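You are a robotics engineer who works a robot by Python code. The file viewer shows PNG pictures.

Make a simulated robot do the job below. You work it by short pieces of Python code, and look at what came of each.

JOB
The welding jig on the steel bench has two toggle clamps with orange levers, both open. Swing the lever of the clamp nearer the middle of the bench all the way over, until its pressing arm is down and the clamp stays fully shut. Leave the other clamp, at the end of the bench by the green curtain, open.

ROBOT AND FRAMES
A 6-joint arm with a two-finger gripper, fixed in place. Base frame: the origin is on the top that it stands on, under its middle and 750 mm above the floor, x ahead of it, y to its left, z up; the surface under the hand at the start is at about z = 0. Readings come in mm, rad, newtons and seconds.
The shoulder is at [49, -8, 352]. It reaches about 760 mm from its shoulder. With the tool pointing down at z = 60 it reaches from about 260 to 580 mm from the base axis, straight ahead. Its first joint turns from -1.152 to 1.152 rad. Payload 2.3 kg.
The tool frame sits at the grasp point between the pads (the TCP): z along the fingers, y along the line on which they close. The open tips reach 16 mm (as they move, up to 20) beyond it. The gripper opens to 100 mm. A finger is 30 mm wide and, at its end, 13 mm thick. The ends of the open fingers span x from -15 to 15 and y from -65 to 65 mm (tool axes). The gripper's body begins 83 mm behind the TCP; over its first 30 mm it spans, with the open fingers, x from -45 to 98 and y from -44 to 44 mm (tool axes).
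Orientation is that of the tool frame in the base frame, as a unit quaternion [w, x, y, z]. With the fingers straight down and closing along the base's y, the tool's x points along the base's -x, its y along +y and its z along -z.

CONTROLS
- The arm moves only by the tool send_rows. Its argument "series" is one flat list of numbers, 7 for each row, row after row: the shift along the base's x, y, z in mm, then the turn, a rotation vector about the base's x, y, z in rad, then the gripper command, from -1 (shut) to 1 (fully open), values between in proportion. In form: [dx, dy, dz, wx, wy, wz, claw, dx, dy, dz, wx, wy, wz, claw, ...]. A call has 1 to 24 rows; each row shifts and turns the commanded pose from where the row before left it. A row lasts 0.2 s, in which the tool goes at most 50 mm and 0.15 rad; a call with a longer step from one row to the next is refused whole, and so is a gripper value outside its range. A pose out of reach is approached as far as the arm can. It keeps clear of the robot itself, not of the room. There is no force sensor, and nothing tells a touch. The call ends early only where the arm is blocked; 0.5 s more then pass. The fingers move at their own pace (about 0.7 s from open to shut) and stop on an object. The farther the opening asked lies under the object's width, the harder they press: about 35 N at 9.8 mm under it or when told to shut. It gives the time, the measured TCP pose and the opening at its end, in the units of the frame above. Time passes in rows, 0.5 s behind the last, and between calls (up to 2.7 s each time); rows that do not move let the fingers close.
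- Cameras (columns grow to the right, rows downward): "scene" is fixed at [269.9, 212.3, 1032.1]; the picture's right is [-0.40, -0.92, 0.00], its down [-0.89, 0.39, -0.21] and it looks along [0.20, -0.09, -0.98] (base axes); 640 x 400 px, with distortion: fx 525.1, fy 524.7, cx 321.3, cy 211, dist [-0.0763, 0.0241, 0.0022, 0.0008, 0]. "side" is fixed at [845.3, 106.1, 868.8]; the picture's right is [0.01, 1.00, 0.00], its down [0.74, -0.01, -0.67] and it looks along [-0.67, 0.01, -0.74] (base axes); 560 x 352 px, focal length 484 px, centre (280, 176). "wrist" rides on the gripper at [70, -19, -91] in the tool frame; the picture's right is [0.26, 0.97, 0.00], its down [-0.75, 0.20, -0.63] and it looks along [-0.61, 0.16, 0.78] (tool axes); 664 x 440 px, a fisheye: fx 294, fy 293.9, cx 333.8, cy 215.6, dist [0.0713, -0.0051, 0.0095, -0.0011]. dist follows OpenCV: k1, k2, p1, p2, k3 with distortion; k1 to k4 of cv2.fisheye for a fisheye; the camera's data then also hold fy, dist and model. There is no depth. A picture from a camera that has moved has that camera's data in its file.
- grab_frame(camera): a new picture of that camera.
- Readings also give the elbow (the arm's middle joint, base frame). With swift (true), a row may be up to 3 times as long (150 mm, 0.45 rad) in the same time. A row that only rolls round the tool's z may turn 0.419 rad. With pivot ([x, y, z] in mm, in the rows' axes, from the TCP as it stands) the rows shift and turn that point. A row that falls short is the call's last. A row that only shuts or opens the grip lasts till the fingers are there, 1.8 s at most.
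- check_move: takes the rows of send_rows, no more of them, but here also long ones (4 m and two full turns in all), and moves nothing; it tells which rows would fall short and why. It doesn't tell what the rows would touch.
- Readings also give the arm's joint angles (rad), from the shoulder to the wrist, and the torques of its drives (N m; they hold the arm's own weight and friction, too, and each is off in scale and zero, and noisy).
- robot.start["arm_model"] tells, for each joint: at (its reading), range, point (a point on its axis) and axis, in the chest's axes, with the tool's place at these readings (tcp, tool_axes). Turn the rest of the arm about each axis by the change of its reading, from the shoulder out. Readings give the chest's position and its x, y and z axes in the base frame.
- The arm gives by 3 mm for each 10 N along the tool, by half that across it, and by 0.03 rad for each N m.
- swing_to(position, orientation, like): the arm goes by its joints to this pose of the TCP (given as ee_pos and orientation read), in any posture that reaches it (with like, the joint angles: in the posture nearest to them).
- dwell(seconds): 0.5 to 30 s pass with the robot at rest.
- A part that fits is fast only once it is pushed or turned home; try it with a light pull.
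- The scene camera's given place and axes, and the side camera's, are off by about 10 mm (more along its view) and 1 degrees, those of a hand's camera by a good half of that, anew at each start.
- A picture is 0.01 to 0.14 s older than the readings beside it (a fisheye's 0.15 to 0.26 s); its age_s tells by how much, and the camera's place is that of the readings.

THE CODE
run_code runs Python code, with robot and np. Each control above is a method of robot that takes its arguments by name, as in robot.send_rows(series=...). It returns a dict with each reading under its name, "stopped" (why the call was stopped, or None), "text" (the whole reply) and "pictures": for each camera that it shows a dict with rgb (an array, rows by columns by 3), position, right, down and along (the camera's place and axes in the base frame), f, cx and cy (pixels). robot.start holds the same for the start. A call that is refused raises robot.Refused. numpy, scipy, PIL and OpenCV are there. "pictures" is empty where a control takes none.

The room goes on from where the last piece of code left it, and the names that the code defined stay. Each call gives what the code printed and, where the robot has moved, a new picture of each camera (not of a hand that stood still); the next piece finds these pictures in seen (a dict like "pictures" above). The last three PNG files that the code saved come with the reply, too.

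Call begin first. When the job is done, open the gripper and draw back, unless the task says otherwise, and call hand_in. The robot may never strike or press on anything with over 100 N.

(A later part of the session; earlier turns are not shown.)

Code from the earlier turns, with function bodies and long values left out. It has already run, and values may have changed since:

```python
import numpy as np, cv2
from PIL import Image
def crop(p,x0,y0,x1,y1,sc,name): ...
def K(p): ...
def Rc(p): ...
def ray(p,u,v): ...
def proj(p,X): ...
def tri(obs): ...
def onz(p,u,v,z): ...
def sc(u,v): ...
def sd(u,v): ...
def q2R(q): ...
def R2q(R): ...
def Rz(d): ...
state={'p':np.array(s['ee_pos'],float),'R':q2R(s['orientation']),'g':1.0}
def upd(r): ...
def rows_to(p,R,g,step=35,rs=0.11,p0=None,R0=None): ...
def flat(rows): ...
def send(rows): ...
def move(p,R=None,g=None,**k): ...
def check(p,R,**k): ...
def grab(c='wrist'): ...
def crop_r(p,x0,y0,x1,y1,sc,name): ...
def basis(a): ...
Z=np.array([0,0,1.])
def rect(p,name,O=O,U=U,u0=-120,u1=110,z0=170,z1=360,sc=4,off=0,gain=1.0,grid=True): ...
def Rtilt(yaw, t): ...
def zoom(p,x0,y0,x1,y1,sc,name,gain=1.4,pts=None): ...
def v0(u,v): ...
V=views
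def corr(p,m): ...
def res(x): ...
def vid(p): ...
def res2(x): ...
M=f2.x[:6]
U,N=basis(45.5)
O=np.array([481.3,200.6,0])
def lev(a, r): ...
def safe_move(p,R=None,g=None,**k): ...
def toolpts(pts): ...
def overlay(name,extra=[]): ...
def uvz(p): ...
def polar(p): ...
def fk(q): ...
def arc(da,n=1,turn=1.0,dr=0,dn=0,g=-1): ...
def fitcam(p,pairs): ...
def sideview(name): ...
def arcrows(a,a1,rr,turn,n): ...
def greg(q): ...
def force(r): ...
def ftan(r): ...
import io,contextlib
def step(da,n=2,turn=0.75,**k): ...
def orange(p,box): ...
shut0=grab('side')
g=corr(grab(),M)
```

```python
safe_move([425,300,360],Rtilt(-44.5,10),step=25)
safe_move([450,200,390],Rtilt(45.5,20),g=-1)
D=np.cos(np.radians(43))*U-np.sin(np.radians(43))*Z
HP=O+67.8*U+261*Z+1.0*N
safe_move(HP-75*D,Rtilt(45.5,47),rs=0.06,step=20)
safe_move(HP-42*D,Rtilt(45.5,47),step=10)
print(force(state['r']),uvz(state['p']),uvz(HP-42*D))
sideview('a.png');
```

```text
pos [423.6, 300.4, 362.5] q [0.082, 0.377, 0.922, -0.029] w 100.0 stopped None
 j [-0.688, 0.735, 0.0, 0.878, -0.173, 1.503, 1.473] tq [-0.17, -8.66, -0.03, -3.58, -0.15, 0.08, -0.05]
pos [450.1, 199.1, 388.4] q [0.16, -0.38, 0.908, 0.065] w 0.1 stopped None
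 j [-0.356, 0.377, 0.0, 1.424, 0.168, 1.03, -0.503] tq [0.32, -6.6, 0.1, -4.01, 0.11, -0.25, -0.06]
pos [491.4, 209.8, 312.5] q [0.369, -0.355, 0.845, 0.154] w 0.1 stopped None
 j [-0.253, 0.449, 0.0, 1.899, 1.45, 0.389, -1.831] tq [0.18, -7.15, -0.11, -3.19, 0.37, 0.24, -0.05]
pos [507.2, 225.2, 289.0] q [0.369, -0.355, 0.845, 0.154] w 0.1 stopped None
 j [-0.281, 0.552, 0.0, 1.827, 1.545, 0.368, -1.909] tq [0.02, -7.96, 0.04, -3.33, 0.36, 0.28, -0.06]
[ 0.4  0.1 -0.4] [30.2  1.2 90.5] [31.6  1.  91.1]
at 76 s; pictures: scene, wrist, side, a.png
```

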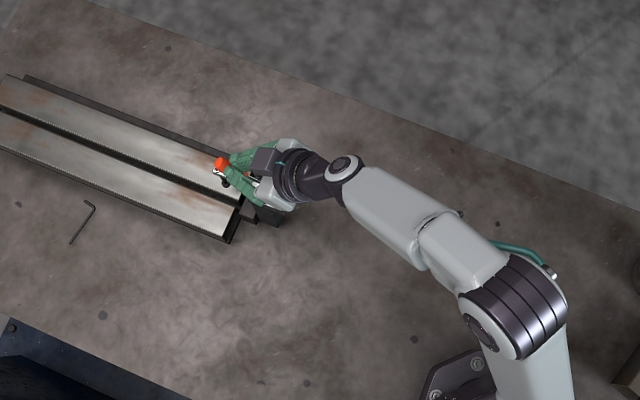

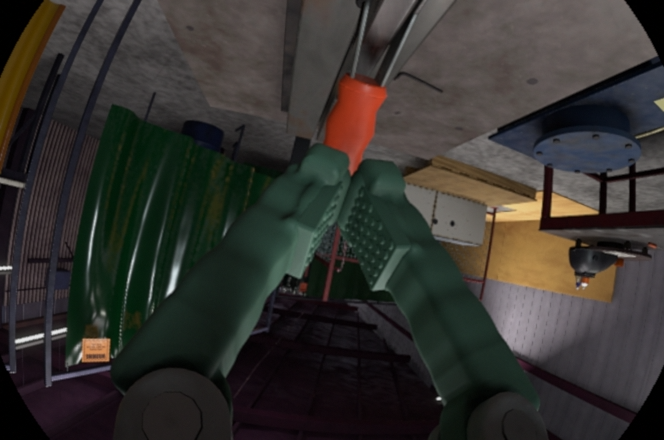

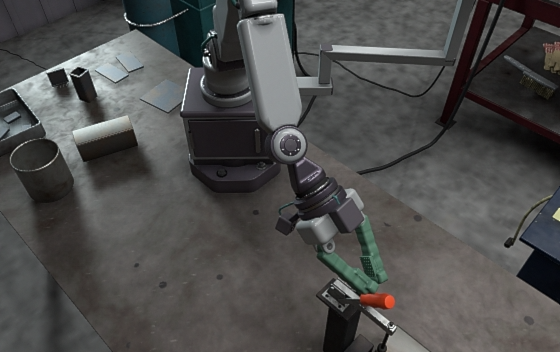

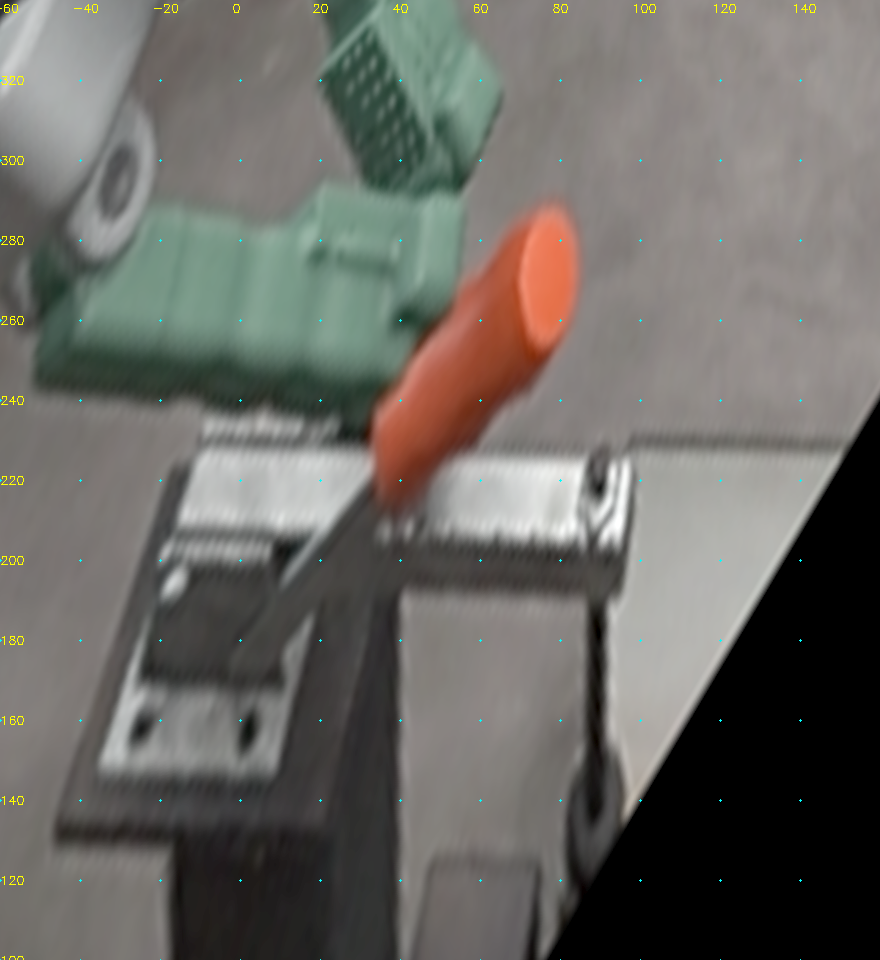

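```python
def tipedge(p):
    im=p['rgb'][285:320,385:405].astype(float); w=np.clip((im[...,0]-im[...,1]-15)/50,0,1); yy,xx=np.mgrid[285:320,385:405]
    return np.array([(w*xx).sum()/w.sum(),(w*yy).sum()/w.sum(),w.sum()]).round(2)
print(tipedge(shut0),tipedge(grab('side')))
p_start=state['p'].copy(); adv=0; contact=None
for k in range(16):
    with contextlib.redirect_stdout(io.StringIO()): r=send([list(D*1.0)+[0,0,0,-1]]*2)
    adv+=2; F=force(r); Fd=F[0]*(D@U)+F[2]*D[2]
    print(adv,'meas',round((state['p']-p_start)@D,1),'n',uvz(state['p'])[1],'Fd',round(Fd,1),F,'w',r['width'],tipedge(grab('side')),r['stopped'])
    if contact is None and Fd>4: contact=adv
    if Fd>34 or r['stopped'] or (contact and adv-contact>=12) or r['width']>4 or abs(F[1])>15: break
sideview('a.png');
```

```text
[389.13 300.87 145.68] [389.16 301.01 143.62]
2 meas 2.8 n 1.3 Fd -0.5 [-0.5 -0.3  0.2] w 0.1 [389.16 300.99 143.54] None
4 meas 4.9 n 0.7 Fd 0.5 [ 0.1  0.  -0.6] w 0.1 [389.18 301.05 143.22] None
6 meas 7.8 n 0.9 Fd 2.3 [ 2.1  0.6 -1.1] w 0.1 [389.18 301.05 142.74] None
8 meas 8.7 n -0.3 Fd 2.3 [ 2.   0.4 -1.2] w 0.1 [389.19 301.06 142.5 ] None
10 meas 11.5 n 1.5 Fd 2.0 [ 1.8  0.8 -1. ] w 0.1 [389.19 301.11 141.46] None
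12 meas 12.5 n -0.3 Fd 1.9 [ 1.7  0.4 -1. ] w 0.1 [389.2  301.14 141.38] None
14 meas 13.6 n 0.8 Fd 0.9 [ 0.5  0.2 -0.8] w 0.1 [389.22 301.15 140.88] None
16 meas 17.5 n 1.1 Fd 1.1 [ 1.   0.7 -0.6] w 0.1 [389.23 301.2  140.02] None
18 meas 18.9 n 0.3 Fd 2.0 [ 1.9  0.4 -0.9] w 0.1 [389.28 301.29 138.18] None
20 meas 19.0 n 3.3 Fd 4.7 [ 3.8 -0.6 -2.8] w 0.1 [389.34 301.46 135.26] None
22 meas 19.2 n 3.2 Fd 13.6 [10.9  3.1 -8.2] w 0.1 [389.36 301.51 134.44] None
24 meas 19.3 n 3.3 Fd 16.2 [13.   2.2 -9.8] w 0.1 [389.38 301.54 133.48] None
26 meas 19.5 n 3.3 Fd 18.6 [ 15.2   2.1 -11. ] w 0.1 [389.39 301.56 133.04] None
28 meas 19.6 n 3.4 Fd 28.2 [ 23.6   3.8 -16.1] w 0.1 [389.4  301.6  132.44] None
30 meas 19.6 n 3.4 Fd 31.6 [ 26.3   3.6 -18.1] w 0.1 [389.4  301.62 132.36] None
32 meas 19.6 n 3.4 Fd 37.2 [ 31.6   6.1 -20.6] w 0.1 [389.41 301.62 132.12] None
at 86 s; pictures: scene, wrist, side, a.png
```

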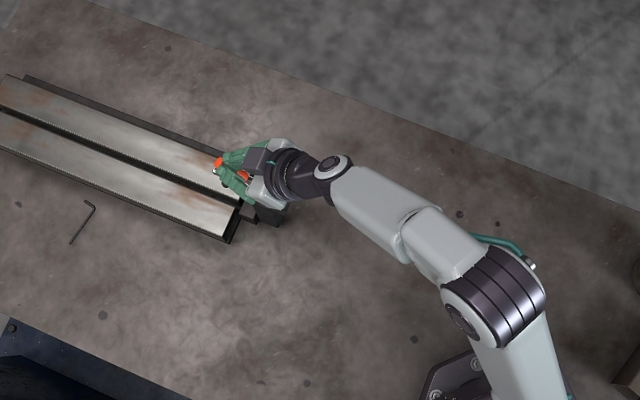

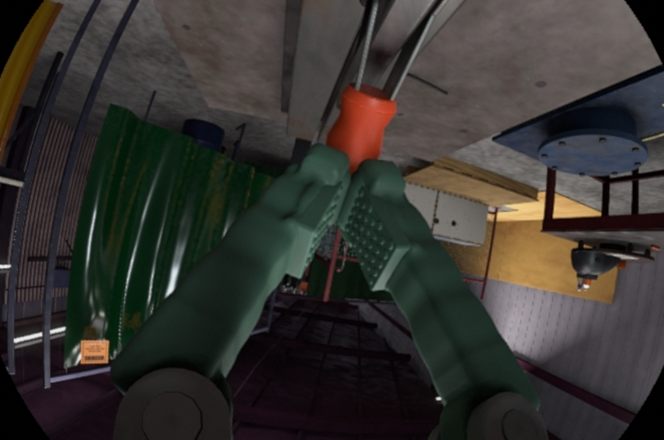

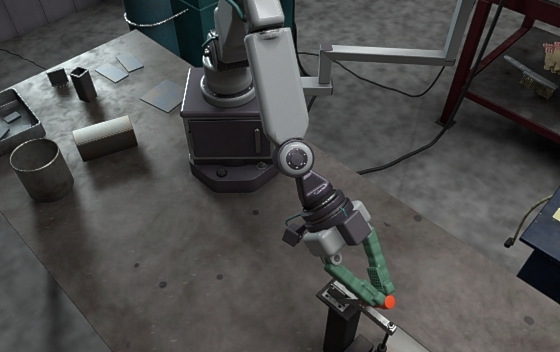

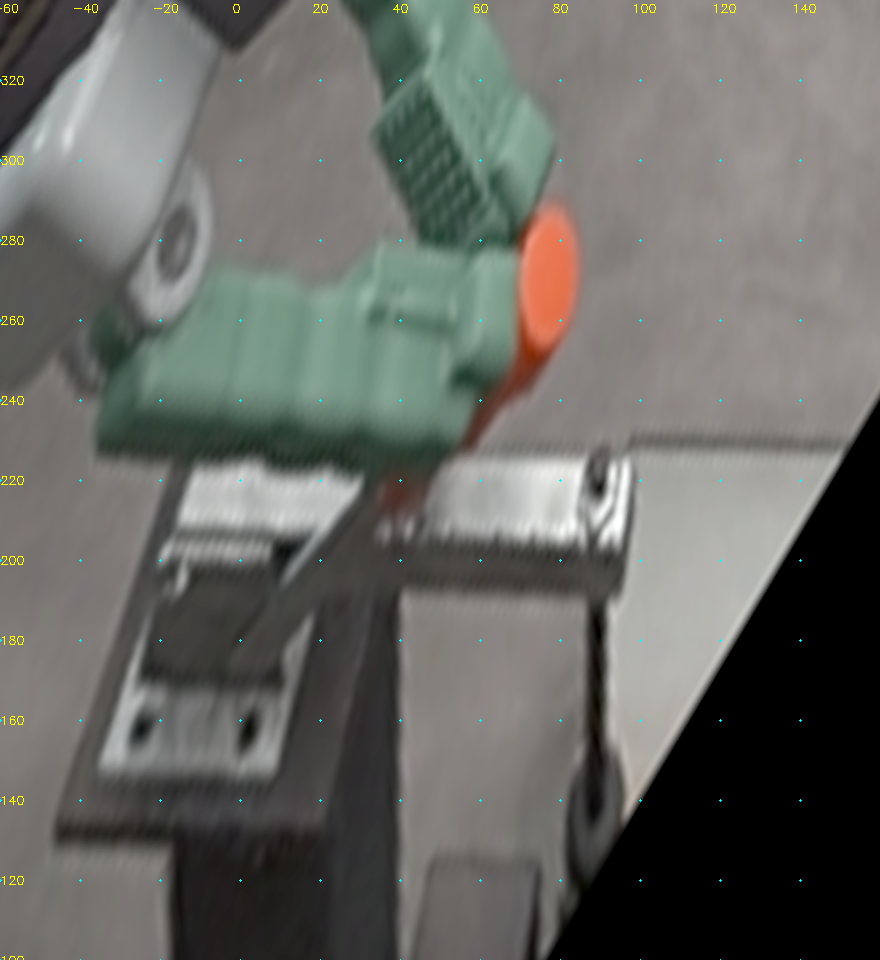

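```python
r=send([list(-D*5.0)+[0,0,0,-1]]*4+[list(-D*15.0)+[0,0,0,-1]]*4)
safe_move([440,150,430],Rtilt(45.5,15),g=1,rs=0.07,step=25)
far=grab()
safe_move([380,60,470],Rtilt(35,5))
r=robot.dwell(seconds=5); upd(r)
print(tipedge(shut0),tipedge(grab('side')))
sideview('a.png')
def farcrop(p):
    q=proj(corr(p,M),[O+760*U+250*Z])[0].astype(int); print(q)
    x0=max(q[0]-50,0); y0=min(max(q[1]-60,0),320)
    return cv2.resize(p['rgb'][y0:y0+120,x0:x0+100],None,fx=5,fy=5,interpolation=cv2.INTER_CUBIC)
Image.fromarray(np.hstack([farcrop(V[0]),farcrop(far)])).save('b.png')
```

```text
pos [482.4, 200.3, 321.2] q [0.368, -0.355, 0.845, 0.155] w 0.1 stopped None
 j [-0.236, 0.403, 0.0, 1.932, 1.417, 0.403, -1.808] tq [-0.14, -6.93, -0.02, -3.6, 0.25, 0.28, -0.01]
pos [441.3, 151.0, 429.9] q [0.119, -0.382, 0.915, 0.049] w 100.1 stopped None
 j [-0.272, 0.339, 0.0, 1.286, 0.129, 1.292, -0.539] tq [0.34, -6.54, 0.06, -3.94, 0.15, -0.17, 0.0]
pos [379.7, 59.4, 469.7] q [0.042, -0.299, 0.953, 0.014] w 100.1 stopped None
 j [-0.131, 0.173, 0.0, 1.333, 0.044, 1.559, -0.476] tq [-0.43, -4.82, -0.05, -3.75, -0.07, 0.02, 0.03]
pos [379.6, 59.3, 469.8] q [0.042, -0.3, 0.953, 0.015] w 100.1 stopped None
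 j [-0.131, 0.173, 0.0, 1.332, 0.044, 1.56, -0.476] tq [-0.05, -5.28, 0.15, -3.5, 0.02, -0.06, -0.01]
[389.13 300.87 145.68] [389.14 300.89 145.32]
[314 385]
[275 320]
at 96 s; pictures: scene, wrist, side, a.png, b.png
```

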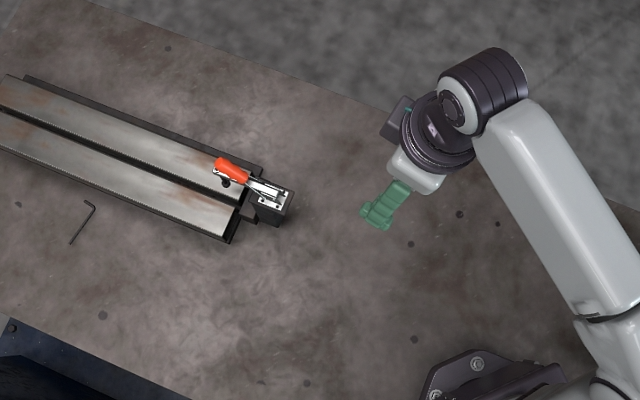

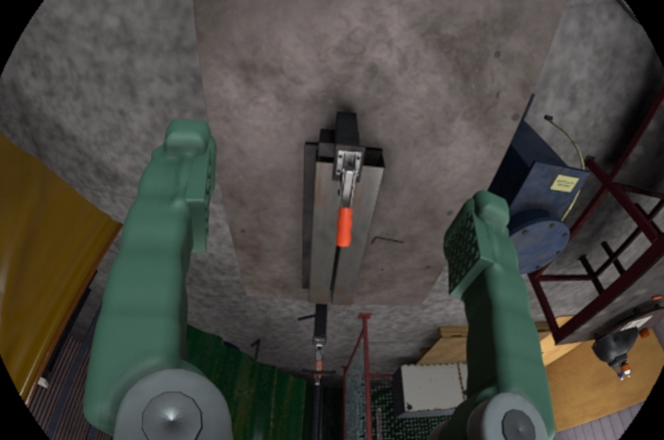

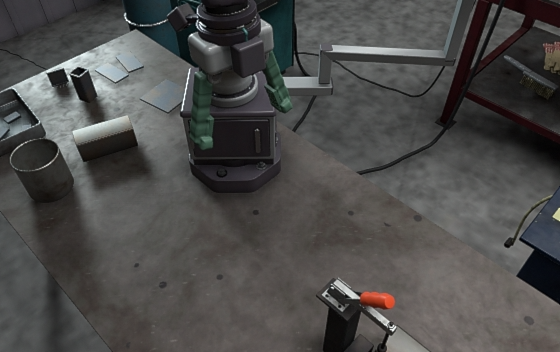

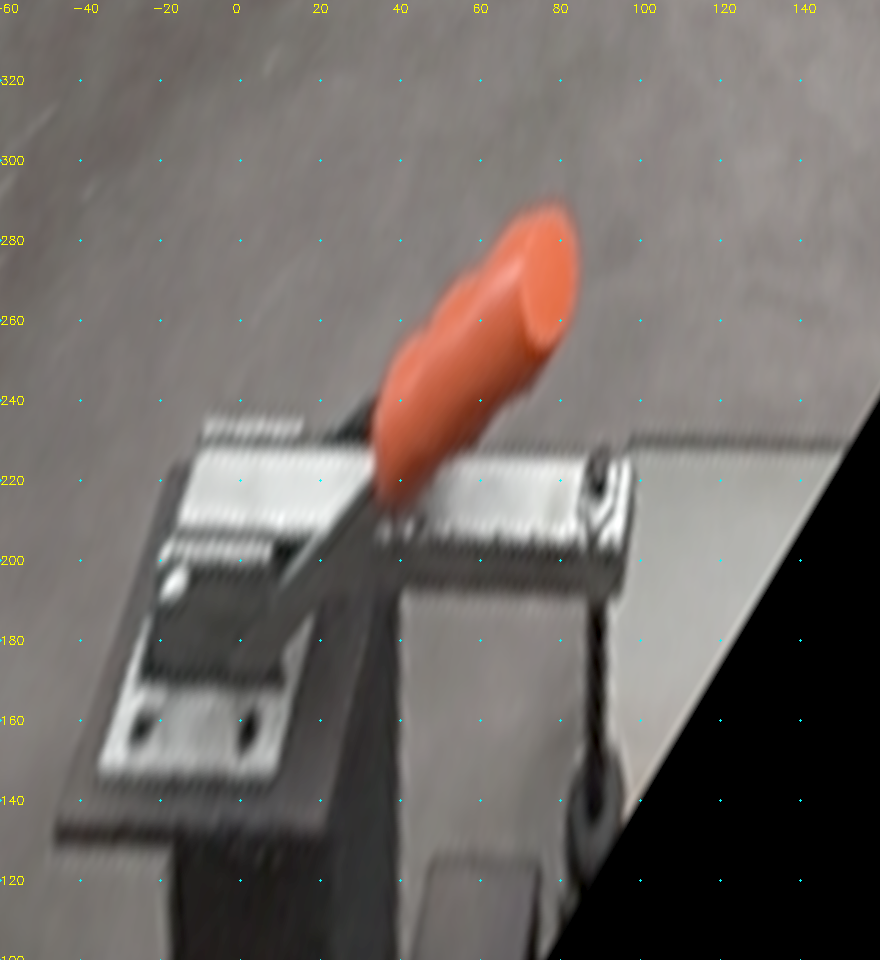

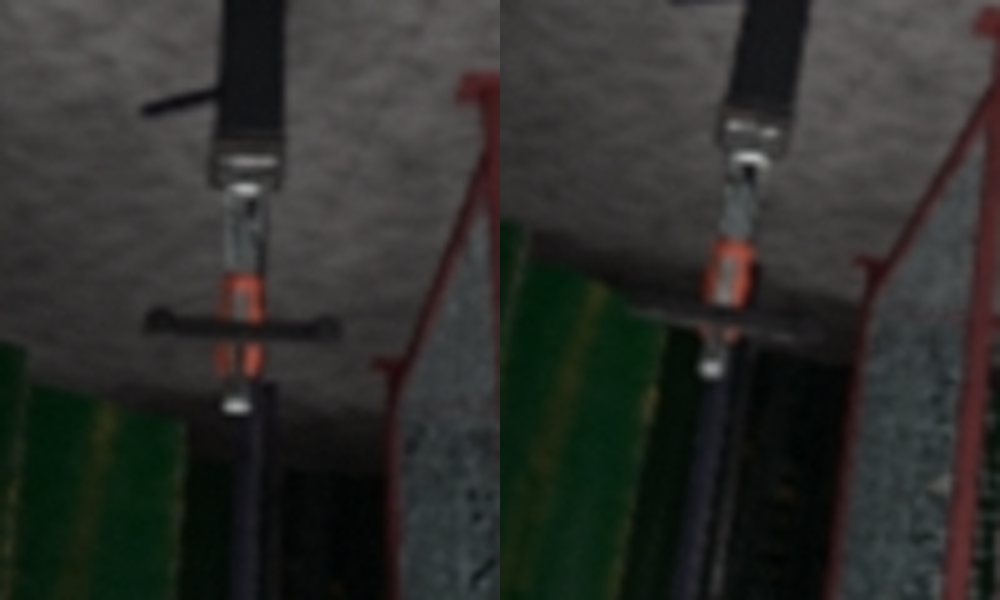

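Request:
hand_in()

```text
Handed in.
```

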